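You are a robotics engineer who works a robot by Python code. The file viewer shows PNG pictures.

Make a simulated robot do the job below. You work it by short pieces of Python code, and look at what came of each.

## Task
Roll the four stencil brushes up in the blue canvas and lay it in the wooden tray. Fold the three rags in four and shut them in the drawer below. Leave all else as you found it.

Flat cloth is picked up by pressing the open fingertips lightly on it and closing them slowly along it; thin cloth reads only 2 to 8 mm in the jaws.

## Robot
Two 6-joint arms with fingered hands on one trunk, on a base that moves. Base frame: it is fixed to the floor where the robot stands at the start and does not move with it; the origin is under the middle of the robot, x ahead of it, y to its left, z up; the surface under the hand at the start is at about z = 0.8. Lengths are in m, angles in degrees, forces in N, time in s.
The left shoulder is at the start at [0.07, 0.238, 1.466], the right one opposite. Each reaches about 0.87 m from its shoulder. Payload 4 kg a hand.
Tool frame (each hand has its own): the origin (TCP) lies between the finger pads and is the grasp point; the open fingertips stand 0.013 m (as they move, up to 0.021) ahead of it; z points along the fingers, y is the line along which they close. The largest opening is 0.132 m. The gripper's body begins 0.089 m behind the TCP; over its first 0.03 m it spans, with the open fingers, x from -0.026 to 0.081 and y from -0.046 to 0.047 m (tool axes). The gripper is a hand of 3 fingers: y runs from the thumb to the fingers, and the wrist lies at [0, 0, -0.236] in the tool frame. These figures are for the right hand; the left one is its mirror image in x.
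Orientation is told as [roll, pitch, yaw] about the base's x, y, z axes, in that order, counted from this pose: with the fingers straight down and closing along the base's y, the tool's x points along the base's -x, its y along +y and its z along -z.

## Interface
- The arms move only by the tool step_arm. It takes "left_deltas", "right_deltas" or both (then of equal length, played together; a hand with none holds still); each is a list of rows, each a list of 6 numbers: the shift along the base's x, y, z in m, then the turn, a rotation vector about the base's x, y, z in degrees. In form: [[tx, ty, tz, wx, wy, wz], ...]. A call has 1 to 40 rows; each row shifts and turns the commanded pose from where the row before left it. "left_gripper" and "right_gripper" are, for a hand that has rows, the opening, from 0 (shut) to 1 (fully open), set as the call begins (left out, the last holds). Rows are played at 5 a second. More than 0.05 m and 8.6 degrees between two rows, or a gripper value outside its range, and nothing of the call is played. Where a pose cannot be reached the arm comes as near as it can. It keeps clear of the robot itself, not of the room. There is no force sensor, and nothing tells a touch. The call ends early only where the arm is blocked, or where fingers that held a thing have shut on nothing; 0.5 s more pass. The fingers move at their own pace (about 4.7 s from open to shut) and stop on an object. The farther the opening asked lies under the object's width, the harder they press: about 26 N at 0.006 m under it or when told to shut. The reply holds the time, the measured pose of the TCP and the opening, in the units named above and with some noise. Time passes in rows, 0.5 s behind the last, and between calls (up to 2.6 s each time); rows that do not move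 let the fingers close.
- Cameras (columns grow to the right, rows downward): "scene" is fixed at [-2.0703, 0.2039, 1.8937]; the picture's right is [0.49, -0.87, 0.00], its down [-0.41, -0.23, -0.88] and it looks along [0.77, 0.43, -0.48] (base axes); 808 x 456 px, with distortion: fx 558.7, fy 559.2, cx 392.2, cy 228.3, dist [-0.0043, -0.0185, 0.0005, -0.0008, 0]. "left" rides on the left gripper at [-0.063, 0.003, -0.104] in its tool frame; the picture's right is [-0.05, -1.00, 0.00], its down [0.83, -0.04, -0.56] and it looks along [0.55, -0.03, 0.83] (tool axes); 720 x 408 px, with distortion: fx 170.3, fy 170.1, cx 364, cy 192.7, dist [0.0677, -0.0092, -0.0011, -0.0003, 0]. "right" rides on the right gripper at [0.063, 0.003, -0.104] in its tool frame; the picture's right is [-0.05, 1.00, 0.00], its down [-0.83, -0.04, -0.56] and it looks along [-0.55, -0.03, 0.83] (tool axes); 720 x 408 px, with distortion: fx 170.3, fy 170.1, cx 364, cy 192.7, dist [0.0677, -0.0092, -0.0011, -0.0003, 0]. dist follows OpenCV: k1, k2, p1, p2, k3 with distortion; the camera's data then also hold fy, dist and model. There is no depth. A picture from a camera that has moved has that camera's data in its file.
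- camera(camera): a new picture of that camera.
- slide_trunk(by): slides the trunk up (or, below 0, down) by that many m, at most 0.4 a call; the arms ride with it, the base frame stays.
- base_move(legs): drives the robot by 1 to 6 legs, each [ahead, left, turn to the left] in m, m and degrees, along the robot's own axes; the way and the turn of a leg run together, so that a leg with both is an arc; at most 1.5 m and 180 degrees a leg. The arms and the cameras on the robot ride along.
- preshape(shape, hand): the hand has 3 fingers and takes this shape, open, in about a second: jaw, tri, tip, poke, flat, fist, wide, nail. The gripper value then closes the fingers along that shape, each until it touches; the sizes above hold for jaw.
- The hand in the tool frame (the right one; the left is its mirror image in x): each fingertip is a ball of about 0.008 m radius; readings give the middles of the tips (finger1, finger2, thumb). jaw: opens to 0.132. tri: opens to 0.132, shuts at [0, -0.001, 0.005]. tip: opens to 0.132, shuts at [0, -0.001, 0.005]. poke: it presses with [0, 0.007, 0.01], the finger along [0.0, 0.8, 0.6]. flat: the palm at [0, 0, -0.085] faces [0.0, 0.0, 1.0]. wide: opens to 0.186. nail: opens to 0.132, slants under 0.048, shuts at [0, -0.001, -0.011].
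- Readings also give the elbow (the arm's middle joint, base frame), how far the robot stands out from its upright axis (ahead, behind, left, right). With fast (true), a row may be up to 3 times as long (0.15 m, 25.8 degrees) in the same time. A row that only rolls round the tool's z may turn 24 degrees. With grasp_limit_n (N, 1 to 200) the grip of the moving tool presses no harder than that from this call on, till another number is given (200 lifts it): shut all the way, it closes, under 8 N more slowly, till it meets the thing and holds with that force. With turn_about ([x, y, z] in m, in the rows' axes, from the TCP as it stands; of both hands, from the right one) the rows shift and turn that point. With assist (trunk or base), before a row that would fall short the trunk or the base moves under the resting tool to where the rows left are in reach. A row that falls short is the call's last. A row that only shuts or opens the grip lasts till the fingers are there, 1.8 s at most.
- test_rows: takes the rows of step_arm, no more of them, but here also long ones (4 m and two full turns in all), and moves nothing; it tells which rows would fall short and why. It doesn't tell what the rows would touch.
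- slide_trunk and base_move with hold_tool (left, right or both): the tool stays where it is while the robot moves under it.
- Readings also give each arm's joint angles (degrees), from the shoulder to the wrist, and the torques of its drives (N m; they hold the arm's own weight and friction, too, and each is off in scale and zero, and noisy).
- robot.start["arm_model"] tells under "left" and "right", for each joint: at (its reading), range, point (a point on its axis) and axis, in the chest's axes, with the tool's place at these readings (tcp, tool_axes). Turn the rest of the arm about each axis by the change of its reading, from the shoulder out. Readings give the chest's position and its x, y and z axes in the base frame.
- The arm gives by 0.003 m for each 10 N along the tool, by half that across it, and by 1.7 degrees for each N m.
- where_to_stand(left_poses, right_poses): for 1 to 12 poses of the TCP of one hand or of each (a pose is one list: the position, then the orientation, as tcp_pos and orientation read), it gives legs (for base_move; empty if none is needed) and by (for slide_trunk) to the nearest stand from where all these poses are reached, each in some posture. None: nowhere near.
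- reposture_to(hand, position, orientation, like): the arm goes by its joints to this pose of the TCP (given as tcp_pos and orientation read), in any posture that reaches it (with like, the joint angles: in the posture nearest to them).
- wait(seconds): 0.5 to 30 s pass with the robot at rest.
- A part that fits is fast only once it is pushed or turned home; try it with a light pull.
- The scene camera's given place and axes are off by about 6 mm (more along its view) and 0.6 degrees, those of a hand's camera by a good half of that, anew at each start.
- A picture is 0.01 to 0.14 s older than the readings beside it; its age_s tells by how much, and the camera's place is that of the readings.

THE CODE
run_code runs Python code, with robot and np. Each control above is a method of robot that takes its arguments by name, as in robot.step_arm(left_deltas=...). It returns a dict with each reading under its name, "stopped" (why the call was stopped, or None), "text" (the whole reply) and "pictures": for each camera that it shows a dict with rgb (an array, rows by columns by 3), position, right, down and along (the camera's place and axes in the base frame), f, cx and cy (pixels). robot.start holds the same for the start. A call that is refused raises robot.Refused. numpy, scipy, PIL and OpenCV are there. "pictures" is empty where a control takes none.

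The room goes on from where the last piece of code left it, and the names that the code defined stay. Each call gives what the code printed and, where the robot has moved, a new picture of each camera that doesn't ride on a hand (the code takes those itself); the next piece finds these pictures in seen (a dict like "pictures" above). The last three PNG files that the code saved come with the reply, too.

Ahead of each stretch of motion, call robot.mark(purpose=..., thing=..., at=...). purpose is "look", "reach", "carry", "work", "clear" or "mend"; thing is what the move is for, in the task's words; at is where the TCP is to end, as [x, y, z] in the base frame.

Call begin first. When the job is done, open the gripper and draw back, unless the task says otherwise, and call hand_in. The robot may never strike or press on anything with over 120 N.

Request:
begin()

```text
The code runs in /workdir/runs/start0.
t: 0.0
left_tcp_pos: [0.3586, 0.2682, 0.8349]
left_orientation: [-0.2, -0.2, -0.1]
left_grip_width: 0.1319
left_shape: jaw
left_fingertips: [[-0.0129, 0.0736, 0.0056], [0.012, 0.0748, 0.0045], [0.0005, -0.0751, 0.0047]]
left_joint angles: [-9.4, 5.1, 0.0, 91.4, 5.3, -81.7, 90.0]
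left_joint torques: [4.72, 1.84, 0.32, 5.37, 0.09, -0.05, 0.09]
left_elbow: [0.048, 0.266, 1.146]
right_tcp_pos: [0.5122, -0.152, 0.9073]
right_orientation: [0.0, 0.1, 0.0]
right_grip_width: 0.1319
right_shape: jaw
right_fingertips: [[0.0117, 0.074, 0.0052], [-0.0114, 0.0743, 0.0044], [0.0004, -0.0748, 0.0044]]
right_joint angles: [18.1, -10.9, 0.0, 71.4, -10.3, -89.7, -86.5]
right_joint torques: [12.42, -2.87, -0.14, 6.48, 0.04, -0.03, 0.02]
right_elbow: [0.196, -0.177, 1.176]
trunk travel left (down, up): [-0.911, 0.029]
robot x, y, heading: [-0.0026, -0.0012, 0.1]
stands out: [0.55, 0.24, 0.35, 0.3]
chest position: [0.0028, 0.0006, 1.4654]
chest axes: [[1.0, 0.0, -0.0019], [0.0, 1.0, -0.0004], [0.0019, 0.0004, 1.0]]
at 0 s; pictures: scene
```

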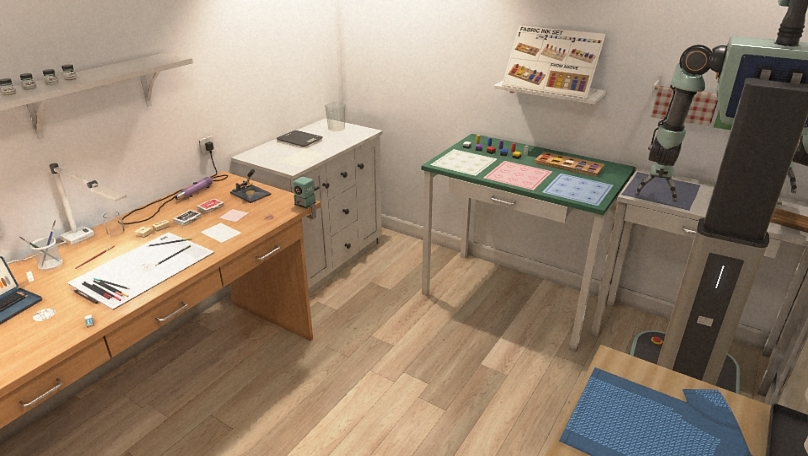

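```python
from PIL import Image
import cv2, json
print(robot.start.keys())
print(robot.start['arm_model'])
P={}
for c in ['scene','left','right']:
    r=robot.camera(camera=c)
    p=r['pictures'][c]; P[c]=p
    print(c,{k:v for k,v in p.items() if k!='rgb'})
    im=Image.fromarray(p['rgb']); im=im.resize((im.width*2,im.height*2),Image.LANCZOS); im.save(f'{c}.png')
print(r['text'])
```

```text
dict_keys(['stopped', 'text', 't', 'left_tcp_pos', 'left_orientation', 'left_grip_width', 'left_shape', 'left_fingertips', 'left_joint angles', 'left_joint torques', 'left_elbow', 'right_tcp_pos', 'right_orientation', 'right_grip_width', 'right_shape', 'right_fingertips', 'right_joint angles', 'right_joint torques', 'right_elbow', 'trunk travel left (down, up)', 'robot x, y, heading', 'stands out', 'chest position', 'chest axes', 'pictures', 'arm_model'])
{'left': {'at': [-9.36, 5.14, 0.0, 91.36, 5.26, -81.72, 90.04], 'range': [[-66.0, 170.0], [-23.0, 147.0], [0.0, 0.0], [2.0, 144.0], [-164.0, 164.0], [-115.0, 115.0], [-172.0, 172.0]], 'point': [[0.0672, 0.1673, 0.0006], [0.0672, 0.2371, 0.0007], [0.0518, 0.2457, -0.0939], [0.0454, 0.266, -0.3192], [0.1413, 0.2684, -0.3626], [0.3538, 0.268, -0.3921], [0.3541, 0.2679, -0.4471]], 'axis': [[0.0, -1.0, -0.0004], [0.987, 0.0001, -0.1608], [0.0, 0.0, 0.0], [-0.0144, -0.9959, -0.0889], [-0.9905, 0.0021, 0.1374], [-0.0018, -1.0, 0.0019], [-0.0067, 0.0019, 1.0]], 'slides': [False, False, False, False, False, False, False], 'tcp': [0.3554, 0.2675, -0.6284], 'tool_axes': [[-1.0, 0.0011, -0.0067], [0.0011, 1.0, -0.0019], [0.0067, -0.0019, -1.0]]}, 'right': {'at': [18.07, -10.9, 0.0, 71.36, -10.28, -89.73, -86.53], 'range': [[-66.0, 170.0], [-23.0, 147.0], [0.0, 0.0], [2.0, 144.0], [-164.0, 164.0], [-115.0, 115.0], [-172.0, 172.0]], 'point': [[0.0672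, -0.1685, 0.0005], [0.0672, -0.2383, 0.0005], [0.0966, -0.22, -0.0892], [0.1938, -0.1775, -0.2892], [0.2942, -0.1661, -0.3189], [0.5083, -0.1531, -0.3195], [0.5084, -0.153, -0.3745]], 'axis': [[0.0, -1.0, -0.0004], [-0.9501, 0.0001, -0.3119], [0.0, 0.0, 0.0], [0.059, -0.9819, -0.18], [0.9982, 0.0604, -0.0026], [0.0604, -0.9982, -0.0015], [0.002, 0.0016, -1.0]], 'slides': [False, False, False, False, False, False, False], 'tcp': [0.5088, -0.1527, -0.5558], 'tool_axes': [[-1.0, 0.0002, -0.002], [0.0002, 1.0, 0.0016], [0.002, 0.0016, -1.0]]}}
scene {'position': array([-2.0703,  0.2039,  1.8937]), 'right': array([ 0.4883, -0.8727,  0.    ]), 'down': array([-0.4148, -0.2321, -0.8798]), 'along': array([ 0.7678,  0.4296, -0.4754]), 'f': 558.7, 'cx': 392.2, 'cy': 228.3, 'fy': 559.2, 'dist': array([-0.0043, -0.0185,  0.0005, -0.0008,  0.    ]), 'model': 'radial', 'age_s': 0.064}
left {'position': array([0.4215, 0.2721, 0.9387]), 'right': array([ 0.0509, -0.9987,  0.0035]), 'down': array([-0.8322, -0.0405,  0.553 ]), 'along': array([-0.5522, -0.031 , -0.8331]), 'f': 170.3, 'cx': 364.0, 'cy': 192.7, 'fy': 170.1, 'dist': array([ 0.0677, -0.0092, -0.0011, -0.0003,  0.    ]), 'model': 'radial', 'age_s': 0.033}
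right {'position': array([ 0.4489, -0.15  ,  1.0116]), 'right': array([5.190e-02, 9.986e-01, 2.000e-04]), 'down': array([ 0.8317, -0.0434,  0.5535]), 'along': array([ 0.5528, -0.0285, -0.8328]), 'f': 170.3, 'cx': 364.0, 'cy': 192.7, 'fy': 170.1, 'dist': array([ 0.0677, -0.0092, -0.0011, -0.0003,  0.    ]), 'model': 'radial', 'age_s': 0.027}
taken
at 0 s; pictures: scene.png, left.png, right.png
```

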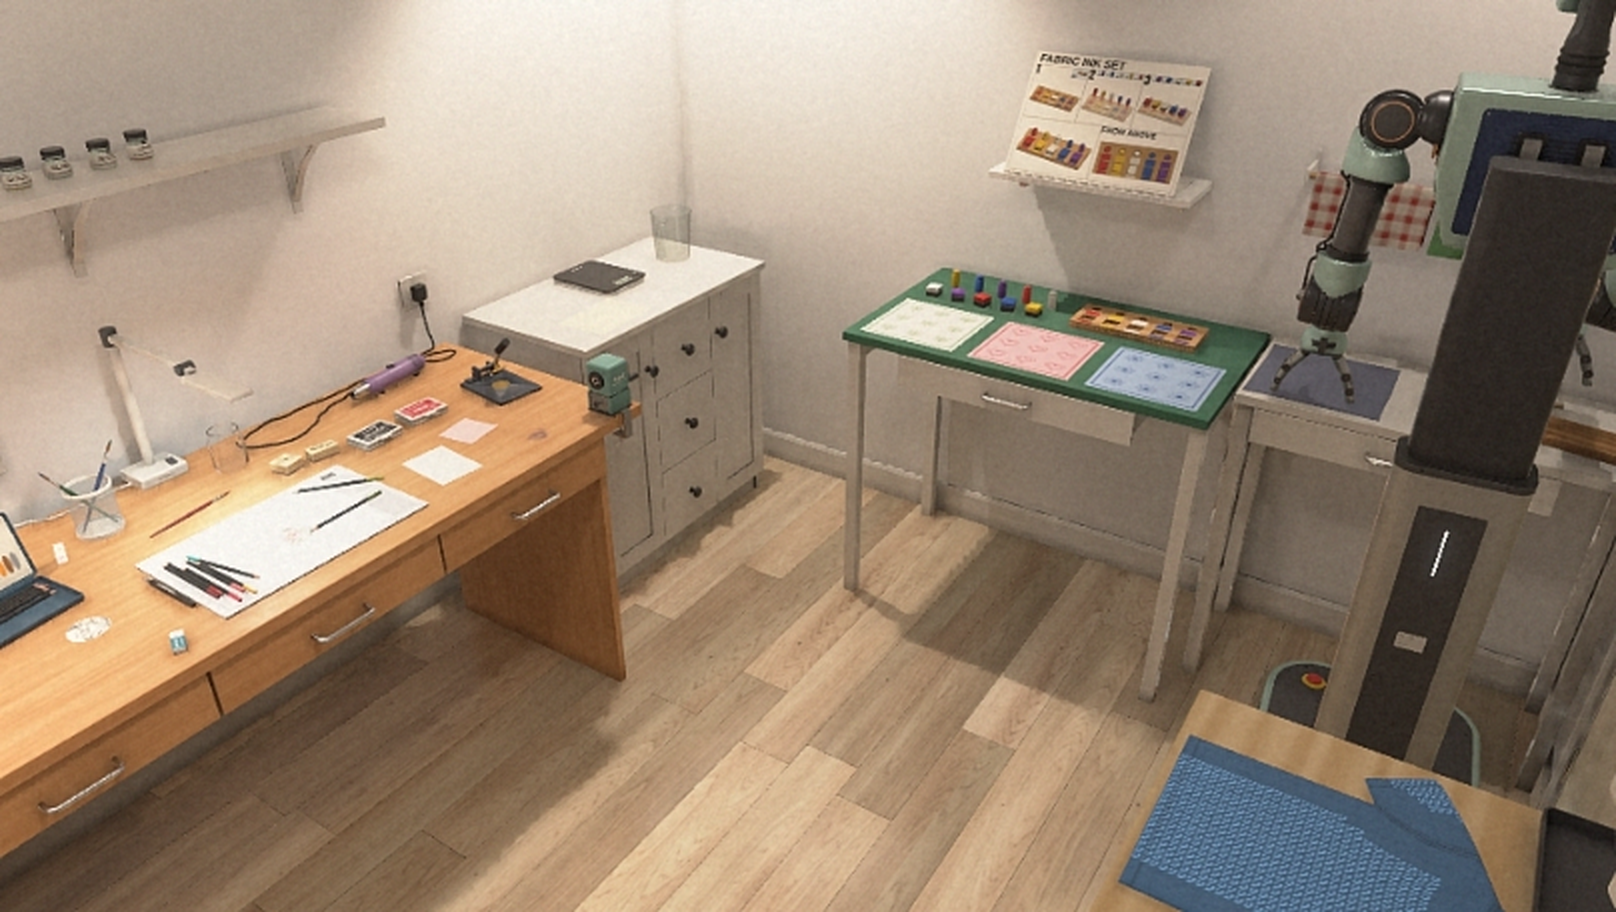

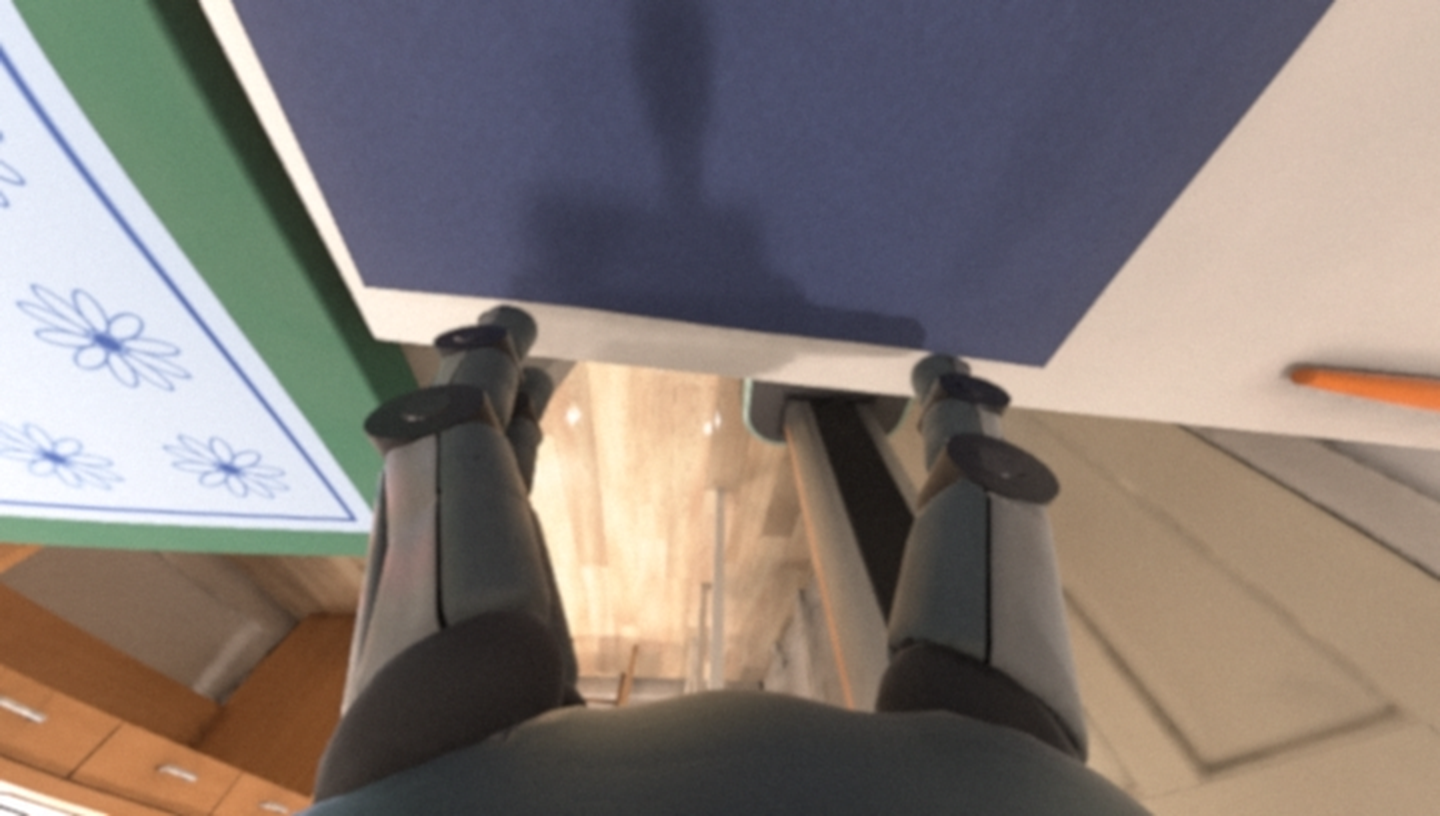

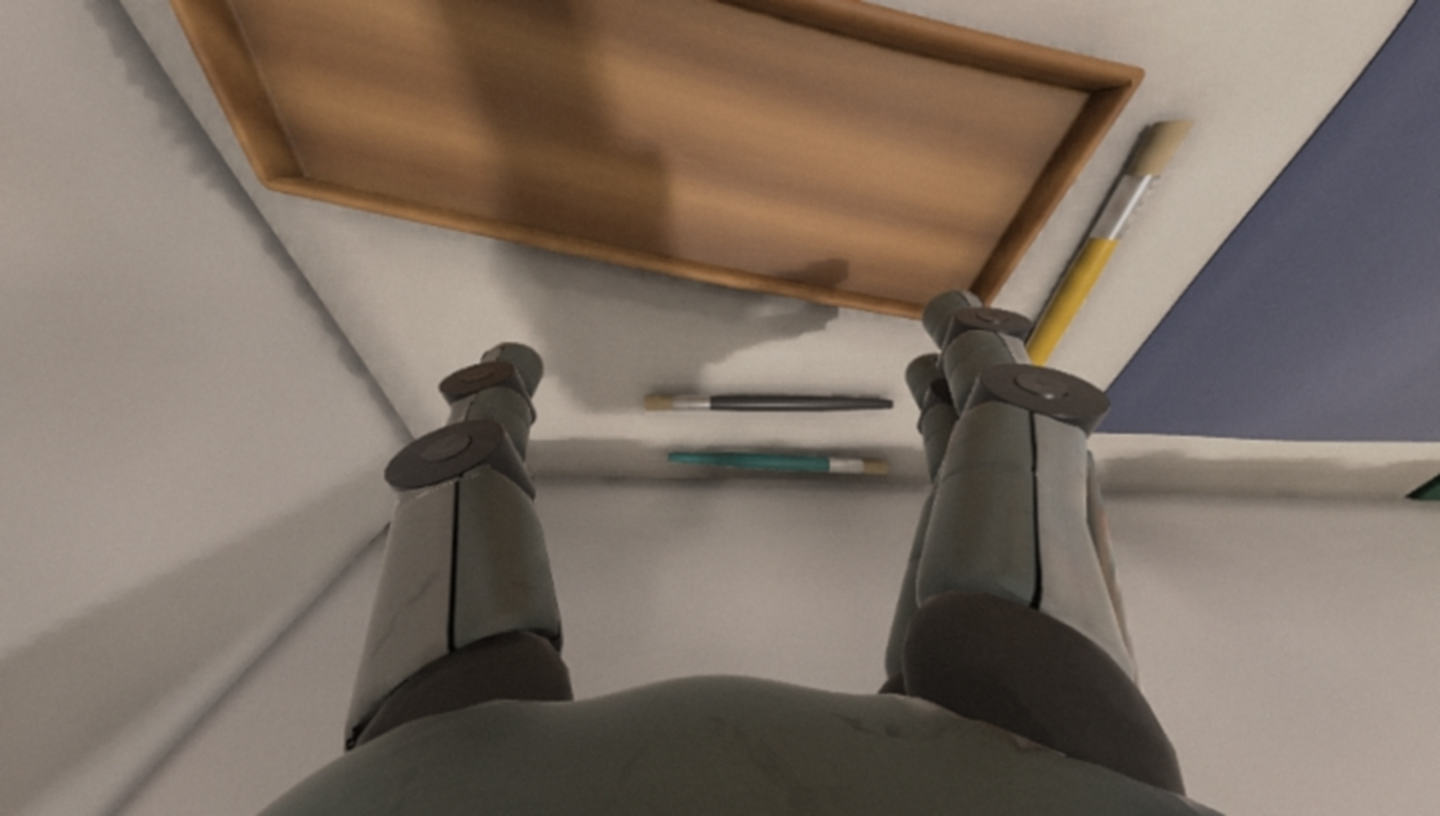

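```python
from scipy.spatial.transform import Rotation as Rot
from PIL import ImageDraw
def KD(p):
    return np.array([[p['f'],0,p['cx']],[0,p.get('fy',p['f']),p['cy']],[0,0,1.]]), np.array(p['dist'],float)
def Rc(p):
    R=np.array([p['right'],p['down'],p['along']],float)
    U,S,Vt=np.linalg.svd(R); return U@Vt
def proj(p,X):
    X=np.asarray(X,float); sh=X.shape[:-1]; X=X.reshape(-1,3)
    c=(X-p['position'])@Rc(p).T
    z=c[:,2]; zz=np.where(z>1e-4,z,1e-4)
    x=c[:,0]/zz; y=c[:,1]/zz
    k1,k2,p1,p2,k3=p['dist']; r2=x*x+y*y
    rad=1+k1*r2+k2*r2**2+k3*r2**3
    xd=x*rad+2*p1*x*y+p2*(r2+2*x*x); yd=y*rad+p1*(r2+2*y*y)+2*p2*x*y
    u=p['f']*xd+p['cx']; v=p.get('fy',p['f'])*yd+p['cy']
    bad=(z<=1e-4)|(r2>(6.5 if p['f']<300 else 2))
    u[bad]=-1e4; v[bad]=-1e4
    return np.stack([u,v],-1).reshape(sh+(2,))
def ray(p,uv):
    u,v=uv
    xd=(u-p['cx'])/p['f']; yd=(v-p['cy'])/p.get('fy',p['f'])
    k1,k2,p1,p2,k3=p['dist']
    x,y=xd,yd
    for i in range(60):
        r2=x*x+y*y; rad=1+k1*r2+k2*r2**2+k3*r2**3
        x=(xd-(2*p1*x*y+p2*(r2+2*x*x)))/rad; y=(yd-(p1*(r2+2*y*y)+2*p2*x*y))/rad
    d=Rc(p).T@np.array([x,y,1.]); return d/np.linalg.norm(d)
def onz(p,uv,z):
    d=ray(p,uv); t=(z-p['position'][2])/d[2]; return p['position']+t*d
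def onplane(p,uv,ax,val):
    d=ray(p,uv); t=(val-p['position'][ax])/d[ax]; return p['position']+t*d
def tri(obs):
    A=np.zeros((3,3)); b=np.zeros(3)
    for p,uv in obs:
        d=ray(p,uv); M=np.eye(3)-np.outer(d,d); A+=M; b+=M@p['position']
    X=np.linalg.solve(A,b)
    return X,[np.round(proj(p,X)-np.array(uv),1) for p,uv in obs]
def ortho(p,z,xr,yr,res=0.001,grid=0.05,name=None):
    # up = +x, left = +y
    xs=np.arange(xr[1],xr[0],-res); ys=np.arange(yr[1],yr[0],-res)
    X,Y=np.meshgrid(xs,ys,indexing='ij')
    uv=proj(p,np.stack([X,Y,np.full_like(X,z)],-1)).astype(np.float32)
    im=cv2.remap(p['rgb'],uv[...,0],uv[...,1],cv2.INTER_CUBIC)
    im=Image.fromarray(im)
    if grid:
        d=ImageDraw.Draw(im,'RGBA')
        for x in np.arange(np.ceil(xr[0]/grid)*grid,xr[1],grid):
            r=(xr[1]-x)/res; d.line([(0,r),(im.width,r)],fill=(255,255,0,70)); d.text((2,r-11),f'{x:.2f}',fill=(255,0,0,255))
        for y in np.arange(np.ceil(yr[0]/grid)*grid,yr[1],grid):
            c=(yr[1]-y)/res; d.line([(c,0),(c,im.height)],fill=(255,255,0,70)); d.text((c+2,2),f'{y:.2f}',fill=(255,0,0,255))
    if name: im.save(name)
    return im
def crop(p,box,s=4,name='crop.png'):
    im=Image.fromarray(p['rgb']).crop(box); im=im.resize((im.width*s,im.height*s),Image.LANCZOS)
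    if name: im.save(name)
    return im
def snap(c):
    return robot.camera(camera=c)['pictures'][c]
def big(p,name,s=2):
    im=Image.fromarray(p['rgb']); im.resize((im.width*s,im.height*s),Image.LANCZOS).save(name)
P0=dict(P)
ortho(P['right'],0.8,(0.2,0.95),(-0.55,0.55),name='a.png')
ortho(P['left'],0.8,(0.1,0.7),(-0.3,0.8),name='b.png')
crop(P['scene'],(400,100,808,300),4,'c.png')
```

```text
at 0 s; pictures: a.png, b.png, c.png
```

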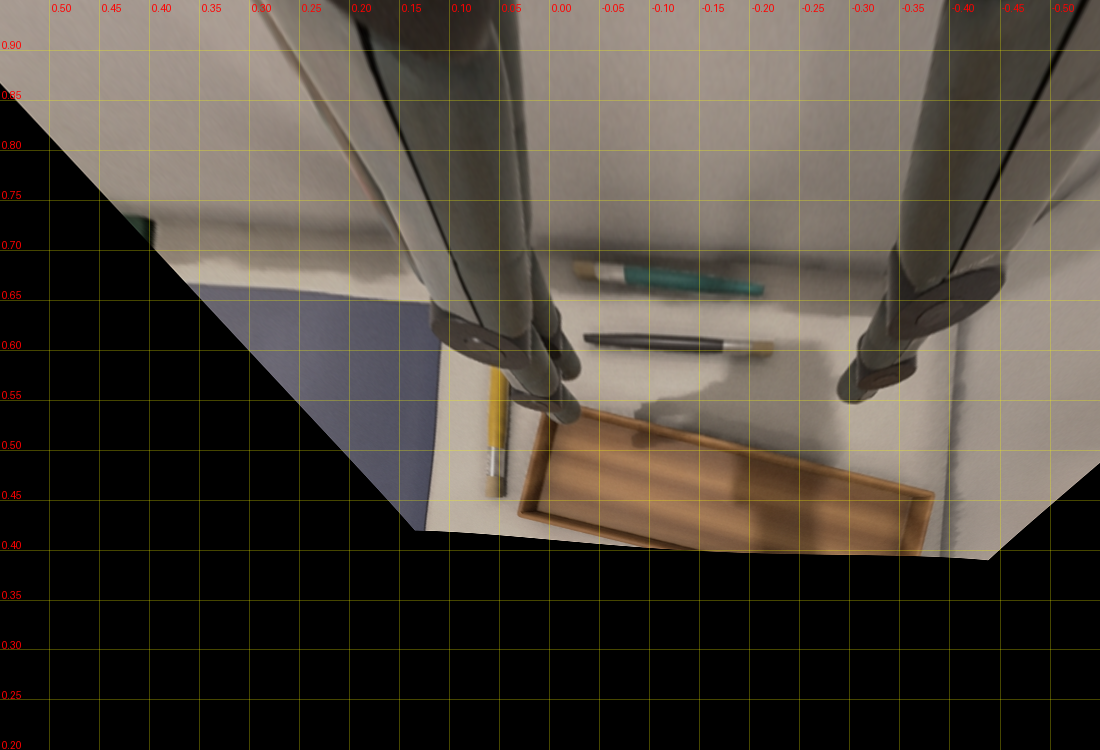

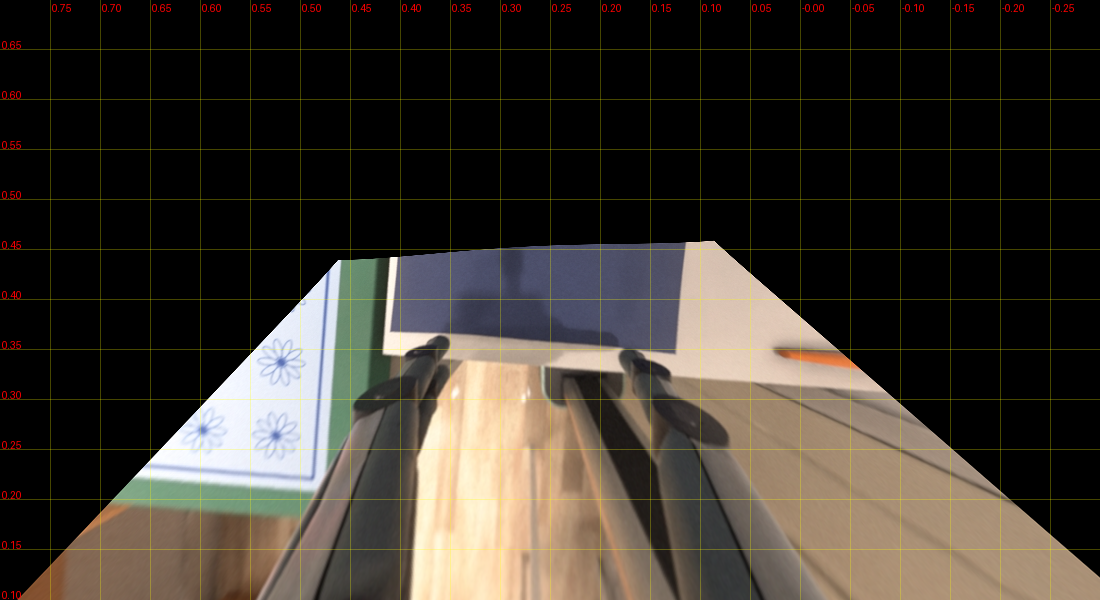

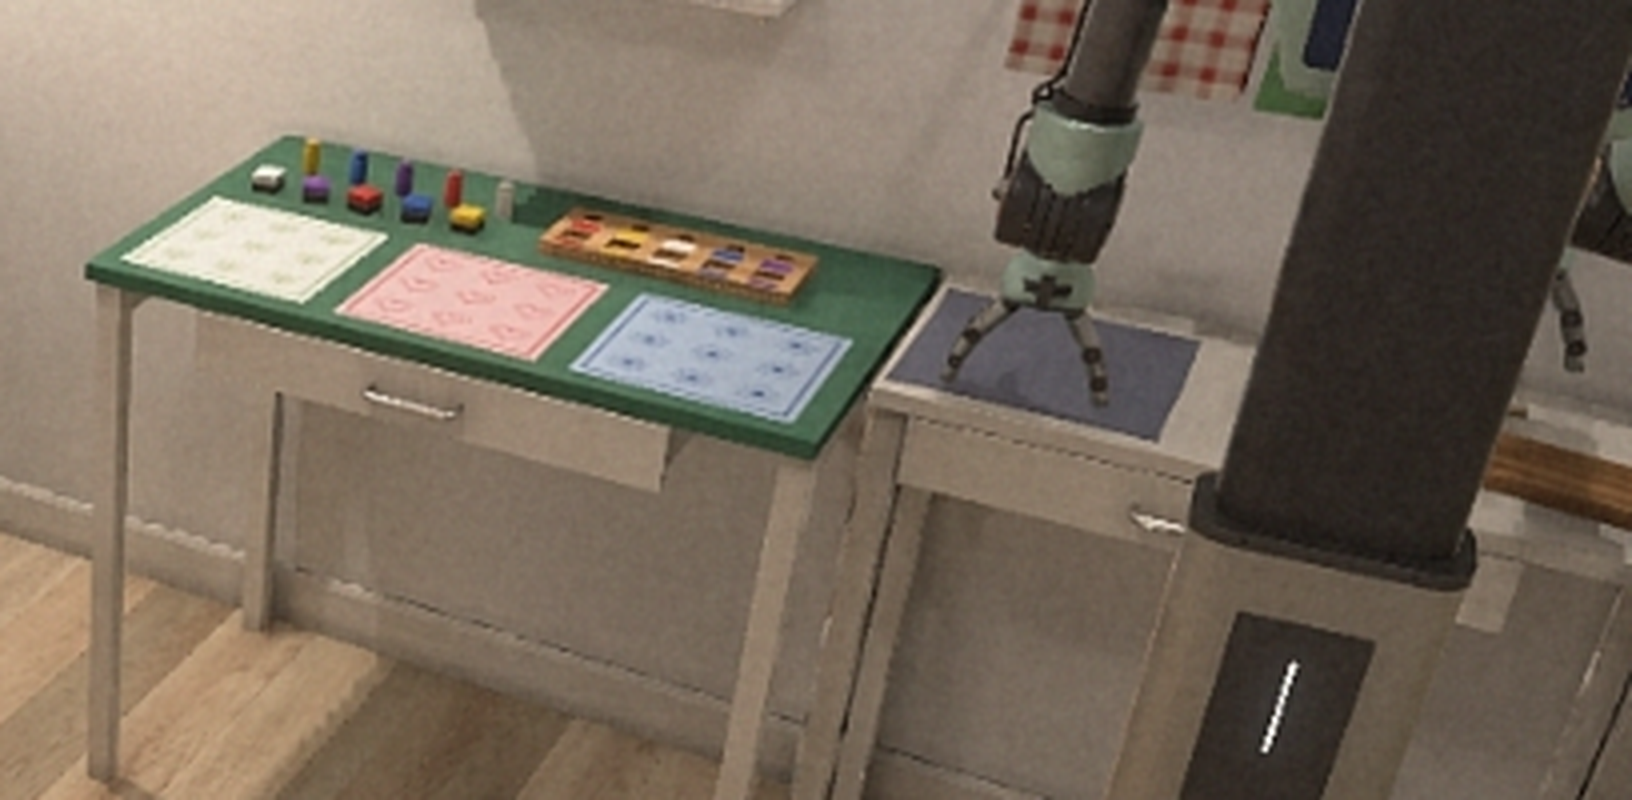

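```python
S=P0['scene'];L=P0['left'];Rr=P0['right']
def c4(u,v): return ((u+.5)/4-.5+400,(v+.5)/4-.5+100)
def c2(u,v): return ((u+.5)/2-.5,(v+.5)/2-.5)
np.set_printoptions(precision=4,suppress=True,linewidth=160)
print('NL',tri([(S,c4(886,375)),(L,c2(363,287))]))
print('NR',tri([(S,c4(1160,440)),(L,c2(1045,366))]))
R0=np.diag([-1.,1,-1])
def Rtool(o): return Rot.from_euler('xyz',o,degrees=True).as_matrix()@R0
st=robot.start
for h in ['left','right']:
    R=Rtool(st[h+'_orientation']); T=np.array(st[h+'_tcp_pos'])
    tips=T+np.array(st[h+'_fingertips'])@R.T
    print(h,tips, (proj(S,tips)-[400,100]+.5)*4-.5, (proj(P0[h],tips)+.5)*2-.5)
for n,uv in dict(NL=(886,375),NR=(1160,440),FL=(950,290),FR=(1201,340)).items(): print(n,onz(S,c4(*uv),0.803))
print('floor pts')
for n,uv in dict(gleg_fr=(1150,697),gleg_fl=(852,588),gleg_bl=(930,514),gleg_br=(1192,670),grey_bl=(1222,610),wall1=(765,455),wall2=(1140,585),cab=(758,487),desk=(624,678),baseL=(1262,720),baseF=(1300,662),baseR=(1478,760)).items(): print(n,onz(S,c2(*uv),0.0))
for z in (0.80,0.82,0.84):
  print(z)
  for n,uv in dict(gFL=(86,265),gFR=(817,447),gBR=(942,268),gBL=(287,135)).items(): print(n,onz(S,c4(*uv),z))
for n,uv in dict(t1=(1200,692),t2=(1545,808),t3=(1090,910)).items(): print(n,onz(S,c2(*uv),0.75))
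crop(S,(600,0,808,456),3,'a.png')
```

```text
NL (array([0.3833, 0.4   , 0.8407]), [array([2.9, 4. ]), array([-62.6,  -2.8])])
NR (array([0.3675, 0.1467, 0.8405]), [array([-3.4,  1.8]), array([33.3,  3. ])])
left [[0.3716 0.3418 0.8291]
 [0.3467 0.343  0.8301]
 [0.358  0.1931 0.8305]] [[ 949.5421  415.8224]
 [ 945.088   423.4737]
 [1095.5464  449.5753]] [[511.0301 319.963 ]
 [526.9751 383.8293]
 [933.7677 375.4069]]
right [[ 0.5005 -0.078   0.9021]
 [ 0.5236 -0.0777  0.9029]
 [ 0.5118 -0.2268  0.9029]] [[1404.2851  392.1389]
 [1403.9962  383.2617]
 [1568.0665  418.0449]] [[950.2621 323.8865]
 [932.4348 382.5749]
 [527.8991 373.4221]]
NL [0.5105 0.4264 0.803 ]
NR [0.4813 0.1328 0.803 ]
FL [0.8189 0.3995 0.803 ]
FR [0.8041 0.11   0.803 ]
floor pts
gleg_fr [0.3202 0.4722 0.    ]
gleg_fl [0.3808 1.35   0.    ]
gleg_bl [0.8792 1.3123 0.    ]
gleg_br [0.4829 0.4005 0.    ]
grey_bl [0.7981 0.381  0.    ]
wall1 [0.9674 1.9851 0.    ]
wall2 [0.8086 0.6158 0.    ]
cab [0.7575 1.8908 0.    ]
desk [-0.2743  1.69    0.    ]
baseL [0.3688 0.2072 0.    ]
baseF [0.6576 0.1546 0.    ]
baseR [ 0.4718 -0.27   -0.    ]
0.8
gFL [0.3642 1.3939 0.8   ]
gFR [0.2841 0.4608 0.8   ]
gBR [0.9001 0.4202 0.8   ]
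gBL [0.9754 1.3625 0.8   ]
0.82
gFL [0.3196 1.3721 0.82  ]
gFR [0.2411 0.4561 0.82  ]
gBR [0.8458 0.4163 0.82  ]
gBL [0.9197 1.3414 0.82  ]
0.84
gFL [0.2751 1.3504 0.84  ]
gFR [0.198  0.4514 0.84  ]
gBR [0.7915 0.4123 0.84  ]
gBL [0.864  1.3202 0.84  ]
t1 [-0.5769  0.3007  0.75  ]
t2 [-0.5954 -0.1655  0.75  ]
t3 [-1.0628  0.3365  0.75  ]
at 0 s; pictures: a.png
```

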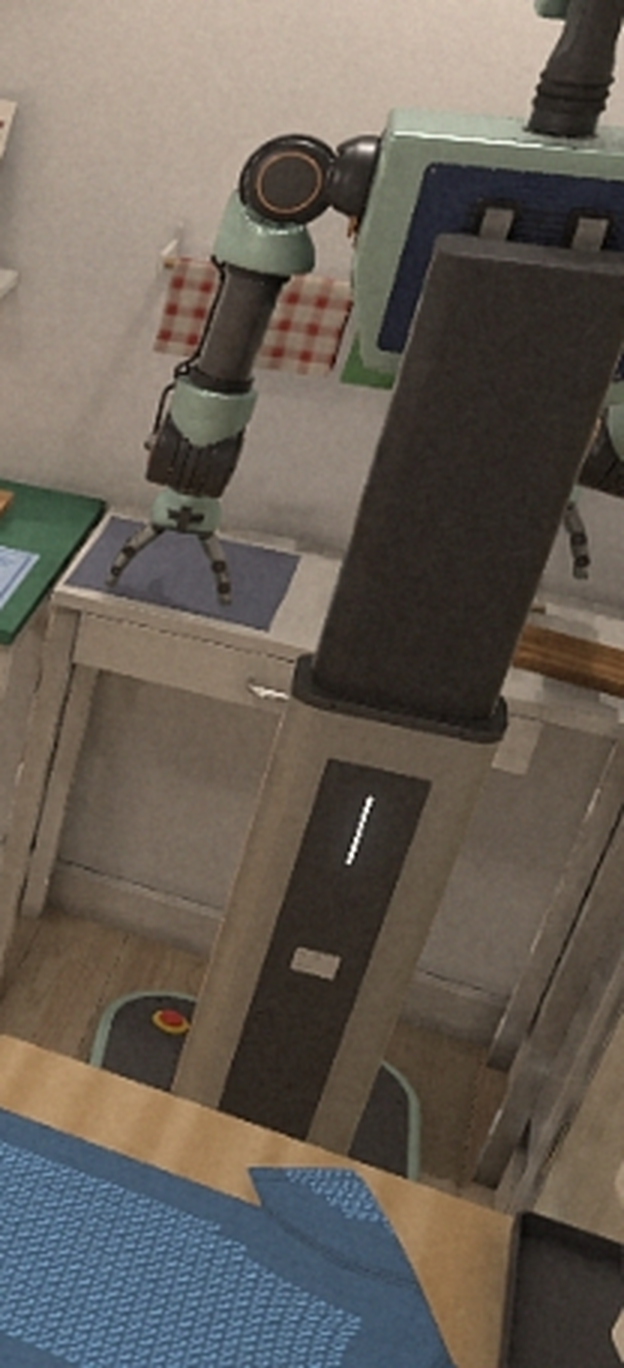

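```python
def avg(c,n=6):
    ps=[snap(c) for i in range(n)]
    p=dict(ps[-1]); p['rgb']=np.mean([q['rgb'].astype(float) for q in ps],0).round().astype(np.uint8)
    p['position']=np.mean([q['position'] for q in ps],0)
    for k in ['right','down','along']: p[k]=np.mean([q[k] for q in ps],0)
    return p
S=avg('scene',10); L=avg('left',4); Rr=avg('right',4)
crop(S,(605,150,725,230),12,'a.png')
crop(S,(740,130,808,240),10,'b.png')
crop(S,(410,120,640,230),7,'c.png')
print(robot.camera(camera='scene')['text'])
```

```text
taken
at 0 s; pictures: a.png, b.png, c.png
```

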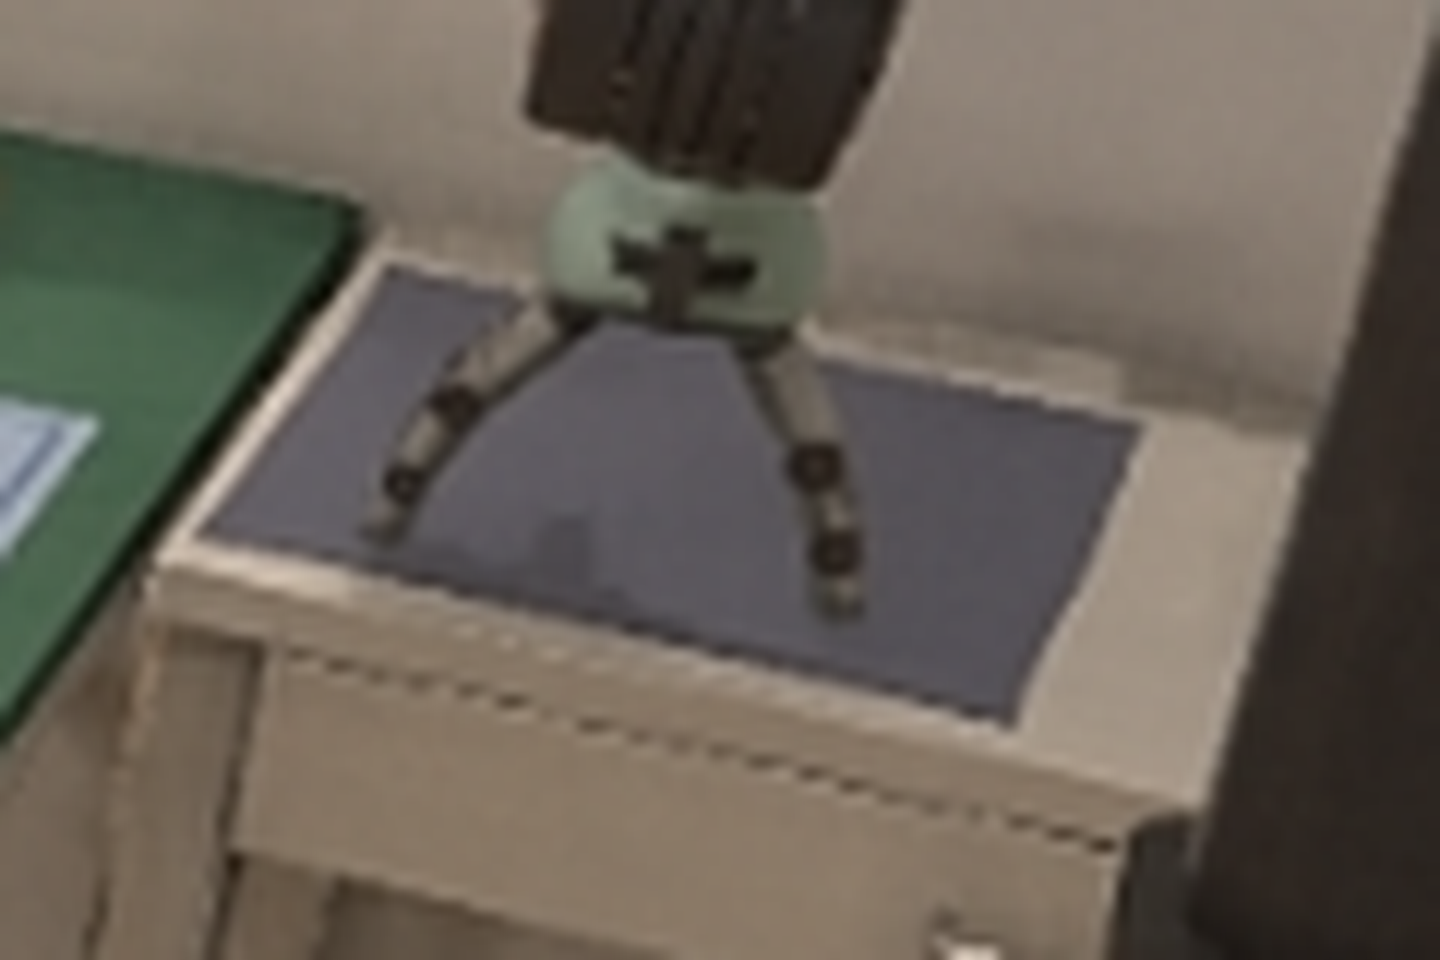

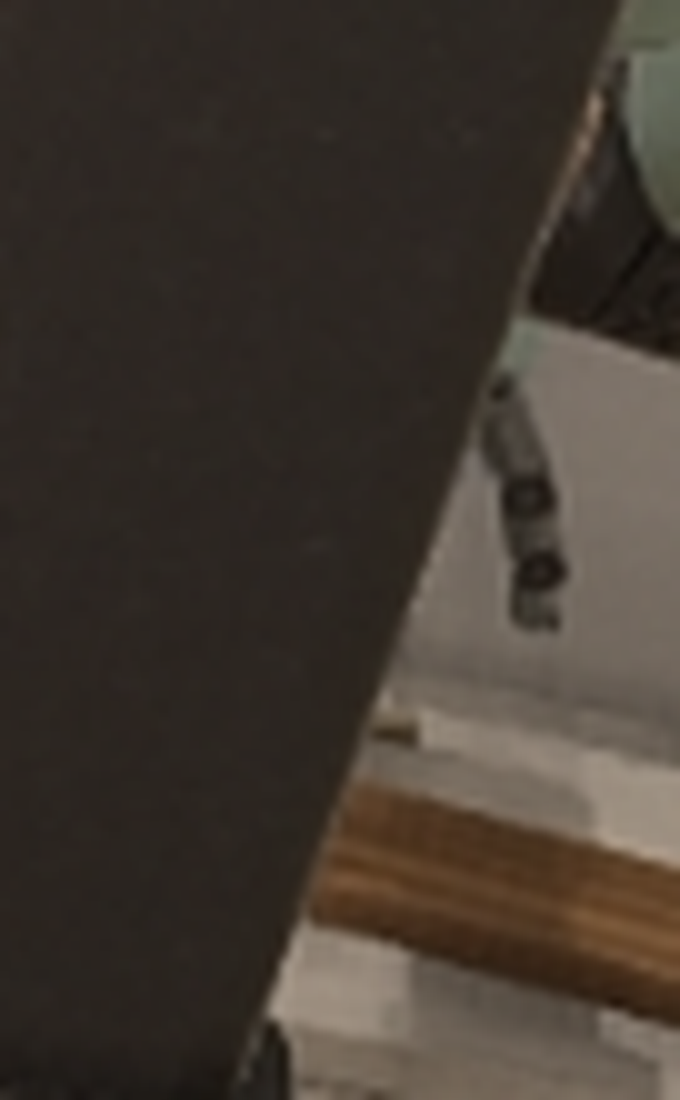

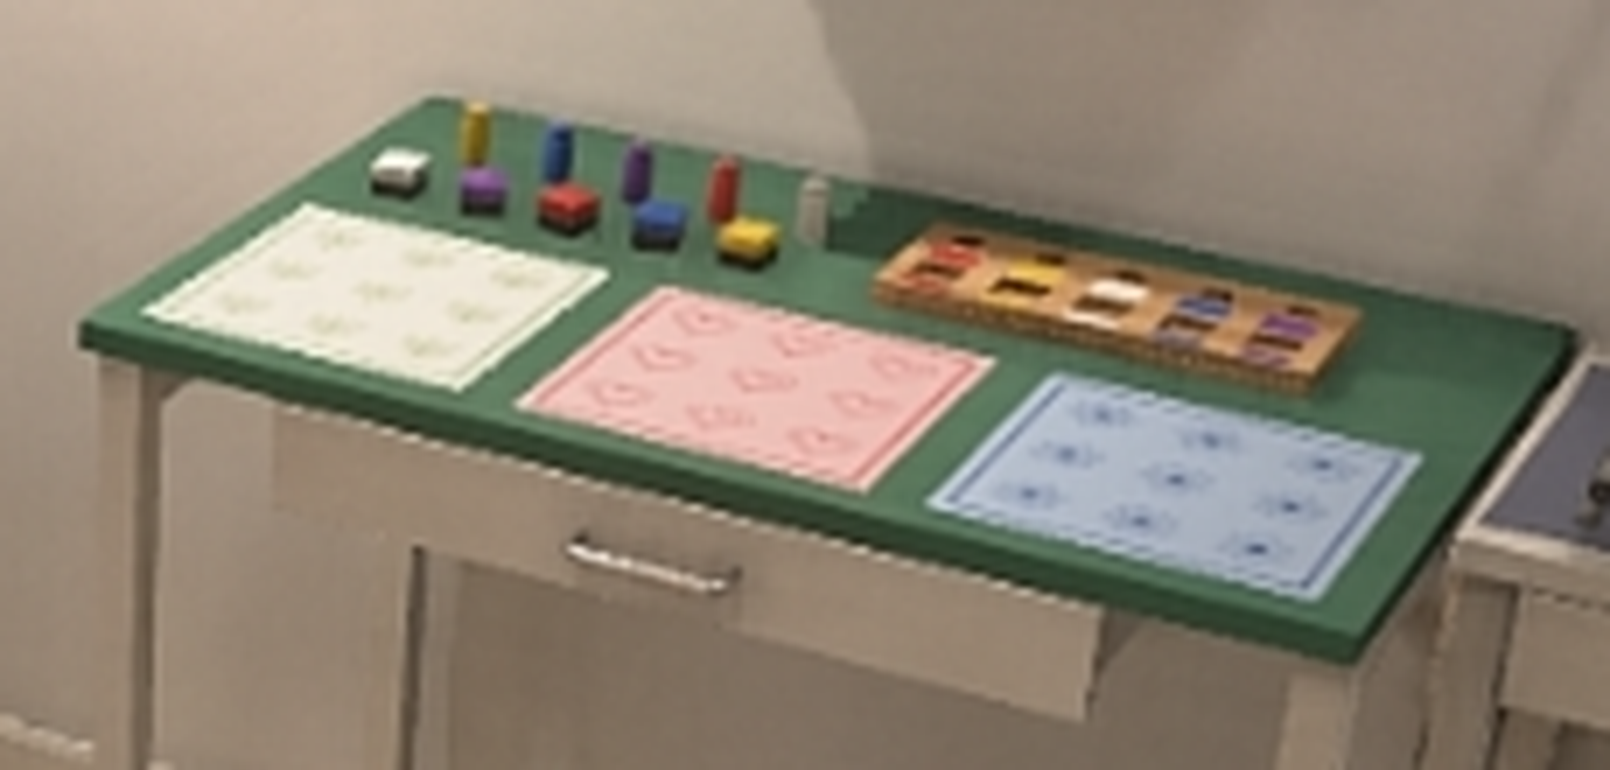

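```python
from scipy.optimize import least_squares
def cc(u,v,x0,y0,s): return ((u+.5)/s-.5+x0,(v+.5)/s-.5+y0)
A=lambda u,v: cc(u,v,605,150,12); B=lambda u,v: cc(u,v,740,130,10); C=lambda u,v: cc(u,v,410,120,7)
def adj(p,x):
    q=dict(p); R=Rot.from_rotvec(np.radians(x[:3])).as_matrix()
    for k in ['right','down','along']: q[k]=R@np.array(p[k])
    q['position']=np.array(p['position'])+x[3:6]; return q
known=[([0.3467,0.343,0.8301],A(383,530)),([0.358,0.1931,0.8305],A(840,602)),([0.5118,-0.2268,0.9029],B(534,614))]
canv=[(A(197,537),c2(363,287)),(A(1016,731),c2(1045,366))]
rag=[(C(1258,548),c2(230,468)),(C(1139,521),c2(55,456)),(C(1291,506),c2(107,342))]
def res(x):
    q=adj(S,x); r=[]
    for X,uv in known: r+=list((proj(q,X)-uv)/0.5)
    for a,b in canv: r+=list((proj(q,onz(L,b,x[6]))-a)/0.8)
    for a,b in rag: r+=list((proj(q,onz(L,b,x[7]))-a)/0.8)
    # rags square
    pts=[]
    for quad in [[(926,502),(1317,601),(1424,455),(1054,371)],[(515,404),(866,490),(998,358),(660,284)],[(143,314),(459,390),(611,269),(308,203)]]:
        Q=np.array([onz(q,C(*uv),x[7]) for uv in quad]); pts.append(Q)
        l=[np.linalg.norm(Q[i]-Q[(i+1)%4]) for i in range(4)]
        r+=[(l[0]-l[2])/0.003,(l[1]-l[3])/0.005,(np.linalg.norm(Q[0]-Q[2])-np.linalg.norm(Q[1]-Q[3]))/0.004]
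    r+=list(x[:3]/0.6)+list(x[3:6]/0.006)
    res.pts=pts
    return np.array(r)
sol=least_squares(res,[0,0,0,0,0,0,0.8,0.82],x_scale=[1,1,1,.01,.01,.01,.01,.01])
print(sol.x,res(sol.x)); SX=sol.x[:6].copy()
Sc=adj(S,SX)
for Q in res.pts: print(Q,[np.linalg.norm(Q[i]-Q[(i+1)%4]) for i in range(4)])
zg=sol.x[7]; zt=sol.x[6]
for n,uv in dict(NL=(197,537),NR=(1016,731),FL=(388,265),FR=(1145,425)).items(): print(n,onz(Sc,A(*uv),zt))
for n,uv in dict(gleg_fr=(1150,697),gleg_fl=(852,588),gleg_bl=(930,514),gleg_br=(1192,670),grey_bl=(1222,610),wall1=(765,455),wall2=(1140,585),cab=(758,487),desk=(624,678)).items(): print(n,onz(Sc,c2(*uv),0.0))
for n,uv in dict(gFL=(80,320),gFR=(1358,640),gBR=(1578,328),gBL=(428,96)).items(): print(n,onz(Sc,C(*uv),zg))
for n,uv in dict(t1=(1200,692),t2=(1545,808),t3=(1090,910)).items(): print(n,onz(Sc,c2(*uv),0.75))
ortho(Sc,zg,(0.1,0.85),(0.0,1.45),name='a.png')
```

```text
[-0.2402  1.0832 -0.1033  0.0006  0.     -0.0015  0.8022  0.8003] [ 0.5062 -0.5068 -0.2996  0.1186 -0.2067  0.5646 -0.4292 -0.2951  0.4049 -0.4805 -0.1931  0.2997  0.6325  0.1183 -0.3886  0.1266  0.176   0.6256 -0.9581
 -0.6539  0.6464 -0.0772 -0.0422  0.247   0.1482 -0.4003  1.8053 -0.1722  0.1021  0.0062 -0.2449]
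[[0.2342 0.7244 0.8003]
 [0.2112 0.4755 0.8003]
 [0.4608 0.457  0.8003]
 [0.4807 0.7056 0.8003]] [np.float64(0.2499098484104609), np.float64(0.2502924043639864), np.float64(0.24938173743289974), np.float64(0.247164162255477)]
[[0.252  1.0113 0.8003]
 [0.2333 0.7634 0.8003]
 [0.4844 0.7454 0.8003]
 [0.5    0.9954 0.8003]] [np.float64(0.24856001878459988), np.float64(0.2517044811017727), np.float64(0.2505216887516013), np.float64(0.24847270507823627)]
[[0.2722 1.2999 0.8003]
 [0.2556 1.0532 0.8003]
 [0.5101 1.0362 0.8003]
 [0.5254 1.2832 0.8003]] [np.float64(0.24730059323520426), np.float64(0.25505934634349625), np.float64(0.24742722826035732), np.float64(0.253824492921058)]
NL [0.3676 0.4068 0.8022]
NR [0.3439 0.1279 0.8022]
FL [0.6644 0.3826 0.8022]
FR [0.6438 0.1046 0.8022]
gleg_fr [0.2275 0.4536 0.    ]
gleg_fl [0.2823 1.3071 0.    ]
gleg_bl [0.7537 1.2645 0.    ]
gleg_br [0.3825 0.3832 0.    ]
grey_bl [0.6812 0.3631 0.    ]
wall1 [0.8335 1.9121 0.    ]
wall2 [0.6901 0.591  0.    ]
cab [0.6365 1.8249 0.    ]
desk [-0.3449  1.6473  0.    ]
gFL [0.2411 1.3345 0.8003]
gFR [0.1704 0.4434 0.8003]
gBR [0.7319 0.4006 0.8003]
gBL [0.7889 1.2927 0.8003]
t1 [-0.6355  0.2909  0.75  ]
t2 [-0.6515 -0.1641  0.75  ]
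t3 [-1.1014  0.3276  0.75  ]
at 0 s; pictures: a.png
```

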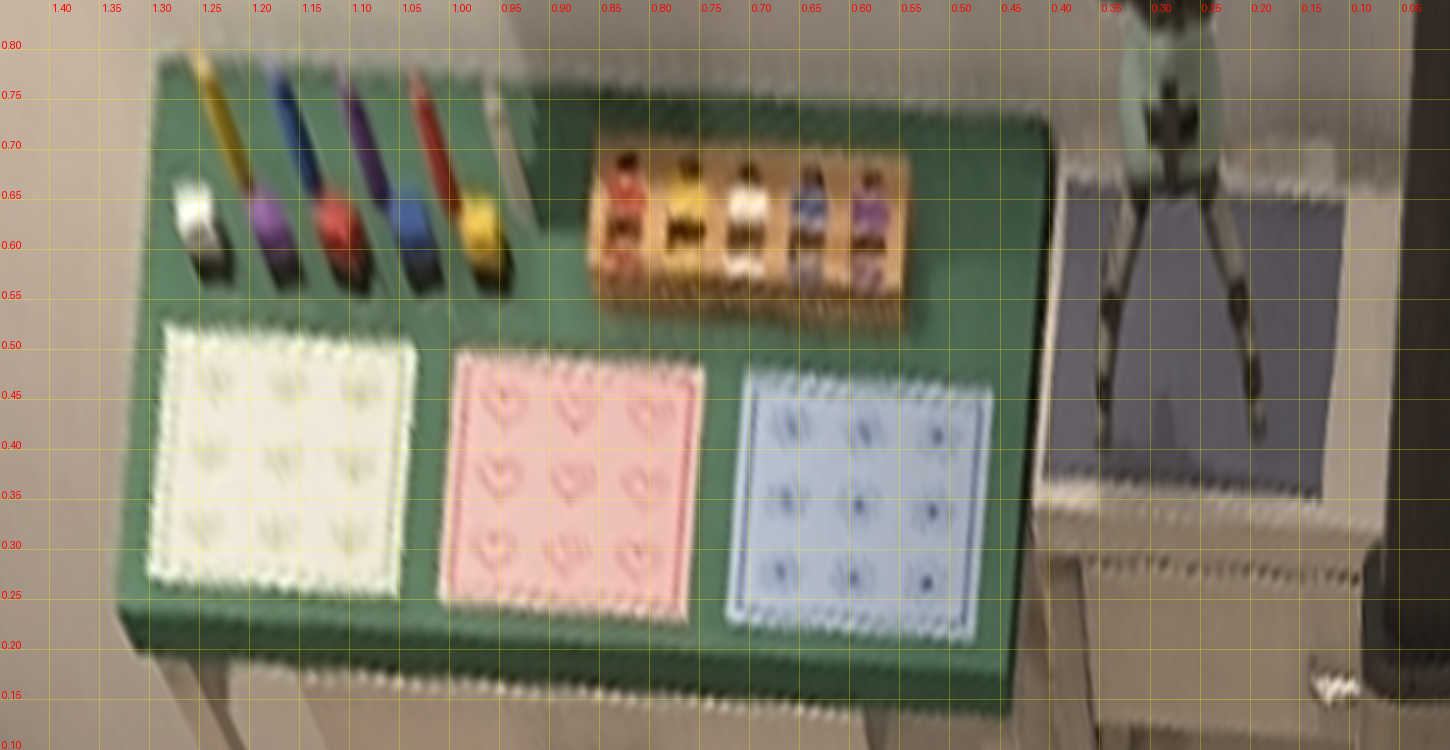

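```python
AM=robot.start['arm_model']
JI=[0,1,3,4,5,6]
def fk(h,q,pts=False):
    m=AM[h]; R=np.eye(3); t=np.zeros(3); Ps=[]; Ax=[]
    for i in JI:
        a=np.array(m['axis'][i],float); a/=np.linalg.norm(a); p=np.array(m['point'][i])
        Ps.append(R@p+t); Ax.append(R@a)
        Ri=Rot.from_rotvec(a*np.radians(q[i]-m['at'][i])).as_matrix()
        t=t+R@(p-Ri@p); R=R@Ri
    T=R@np.array(m['tcp'])+t; Rt=R@np.array(m['tool_axes']).T
    if pts: return T,Rt,np.array(Ps),np.array(Ax)
    return T,Rt
def Rz(a): return Rot.from_euler('z',a,degrees=True).as_matrix()
def ik(h,T,R,base=(0,0,0,1.4654),q0=None):
    Rb=Rz(base[2]); Tc=Rb.T@(np.array(T)-[base[0]+0.004,base[1],base[3]]); Rc_=Rb.T@R
    rg=np.array(AM[h]['range'])
    q=np.array(q0 if q0 is not None else [15,0,0,80,0,-85,0],float)
    if q0 is None:
        best=None
        for j7 in (-120,0,120):
            q[6]=j7; r=ik(h,T,R,base,q.copy())
            if best is None or r[1]<best[1]-1e-4: best=r
            if r[1]<1e-3: break
        return best
    for it in range(60):
        t,Rt,Ps,Ax=fk(h,q,True)
        e=np.r_[Tc-t,0.2*Rot.from_matrix(Rc_@Rt.T).as_rotvec()]
        if np.linalg.norm(e)<1e-4: break
        J=np.r_[np.cross(Ax,t-Ps).T,0.2*Ax.T]
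        dq=np.degrees(J.T@np.linalg.solve(J@J.T+1e-4*np.eye(6),e))
        dq*=min(1,20/np.abs(dq).max())
        q[JI]+=dq; q=np.clip(q,rg[:,0],rg[:,1])
    return q,np.linalg.norm(e)
def margin(h,q):
    rg=np.array(AM[h]['range']); return np.min(np.minimum(q-rg[:,0],rg[:,1]-q)[JI])
for h in ['left','right']:
    print(ik(h,st[h+'_tcp_pos'],Rtool(st[h+'_orientation'])),st[h+'_joint angles'])
for zc in (1.465,1.35,1.25):
    print('chest',zc)
    for x in np.arange(0.7,0.15,-0.05):
        s=''
        for y in np.arange(0.1,-0.6,-0.04):
            q,e=ik('right',[x,y,0.81],Rtool([0,0,-90]),(0,0,0,zc),[15,0,0,80,0,-85,0])
            s+=(f'{margin("right",q):3.0f}' if e<1e-3 else '  .')
        print(f'{x:.2f}',s)
    print('    ',''.join(f'{100*y:3.0f}' for y in np.abs(np.arange(0.1,-0.6,-0.04))))
```

```text
(array([ -9.2769,   5.2788,   0.    ,  90.8773,   5.4968, -81.507 ,  89.9475]), np.float64(4.93324953817033e-06)) [-9.4, 5.1, 0.0, 91.4, 5.3, -81.7, 90.0]
(array([ 18.1914, -10.9644,   0.    ,  70.7508, -10.416 , -89.4748, -86.4054]), np.float64(3.906659889272379e-05)) [18.1, -10.9, 0.0, 71.4, -10.3, -89.7, -86.5]
chest 1.465
0.70   .  .  .  .  .  .  .  .  .  .  .  .  .  .  .  .  .  .
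0.65   .  .  .  .  .  .  .  .  .  .  .  .  .  .  .  .  .  .
0.60   .  .  .  .  .  .  .  .  .  .  .  .  .  .  .  .  .  .
0.55   .  .  .  .  .  .  .  9 18 18  9  .  .  .  .  .  .  .
0.50   .  .  .  3  6  9 13 17 21 25 29 33 37 31  9  .  .  .
0.45   .  .  .  .  3  7 11 16 21 26 30 35 39 43 45 35  .  .
0.40   .  .  .  .  1  5 10 15 21 26 31 37 41 43 46 48 42 24
0.35   .  .  .  .  .  3  8 14 20 26 33 38 42 44 46 49 51 44
0.30   .  .  .  .  .  0  6 13 20 27 34 40 44 47 49 52 54 55
0.25   .  .  .  .  .  .  5 12 20 27 35 39 39 40 40 42 44 47
0.20   .  .  .  .  .  .  3 11 19 28 31 31 31 31 31 32 34 37
      10  6  2  2  6 10 14 18 22 26 30 34 38 42 46 50 54 58
chest 1.35
0.70   .  .  .  .  .  .  .  .  .  .  .  .  .  .  .  .  .  .
0.65   .  .  .  .  .  .  .  .  .  .  .  .  .  .  .  .  .  .
0.60   .  .  .  .  6 10 13 17 21 25 29 33 32 19  .  .  .  .
0.55   .  .  .  0  3  7 12 16 21 24 25 26 28 30 33 33  .  .
0.50   .  .  .  .  0  5  9 15 20 20 21 22 24 26 28 31 35 31
0.45   .  .  .  .  .  1  7 13 18 18 18 20 22 25 28 30 33 35
0.40   .  .  .  .  .  .  4 11 17 17 18 20 23 26 30 33 35 37
0.35   .  .  .  .  .  .  0  9 17 17 19 22 26 31 35 39 42 43
0.30   .  .  .  .  .  .  .  7 18 19 21 26 32 36 38 37 37 39
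0.25   .  .  .  .  .  .  .  4 17 20 21 23 26 27 23 20 17 18
0.20   .  .  .  .  .  .  .  1 16 16 17 19 18 12  .  .  .  .
      10  6  2  2  6 10 14 18 22 26 30 34 38 42 46 50 54 58
chest 1.25
0.70   .  .  .  .  .  .  .  .  .  .  .  .  .  .  .  .  .  .
0.65   .  .  .  .  7 10 13 17 21 23 24 26 28  9  .  .  .  .
0.60   .  .  .  0  3  7 12 14 13 13 14 15 17 19 22 27  .  .
0.55   .  .  .  .  .  4  9  8  7  7  8  9 11 13 16 19 22 27
0.50   .  .  .  .  .  0  5  4  3  3  4  6  8 11 14 16 19 22
0.45   .  .  .  .  .  .  2  1  0  0  1  4  8 12 15 19 21 23
0.40   .  .  .  .  .  .  .  1  .  .  1  5 11 17 22 27 30 31
0.35   .  .  .  .  .  .  .  2  .  .  3 10 19 29 33 38 30 30
0.30   .  .  .  .  .  .  .  .  0  0  7 14 17  .  .  .  .  .
0.25   .  .  .  .  .  .  .  .  4  4  5  7  .  .  .  .  .  .
0.20   .  .  .  .  .  .  .  .  .  .  .  .  .  .  .  .  .  .
      10  6  2  2  6 10 14 18 22 26 30 34 38 42 46 50 54 58
at 0 s; pictures: none, as the robot has not moved
```

```python
ims=[]
for z in (0.12,0.2,0.28):
    a=ortho(Sc,z,(-0.3,0.6),(-0.45,0.55),res=0.002,grid=0.1); b=ortho(L,z,(-0.3,0.6),(-0.45,0.55),res=0.002,grid=0.1)
    ims.append(np.vstack([np.array(a),np.array(b)]))
Image.fromarray(np.clip(np.hstack(ims)*1.4,0,255).astype(np.uint8)).save('a.png')
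q=dict(Rr); q['rgb']=np.clip((Rr['rgb'].astype(float)-40)*1.9,0,255).astype(np.uint8)
crop(q,(150,130,720,300),3,'b.png')
crop(L,(340,160,720,408),4,'c.png')
```

```text
at 0 s; pictures: a.png, b.png, c.png
```

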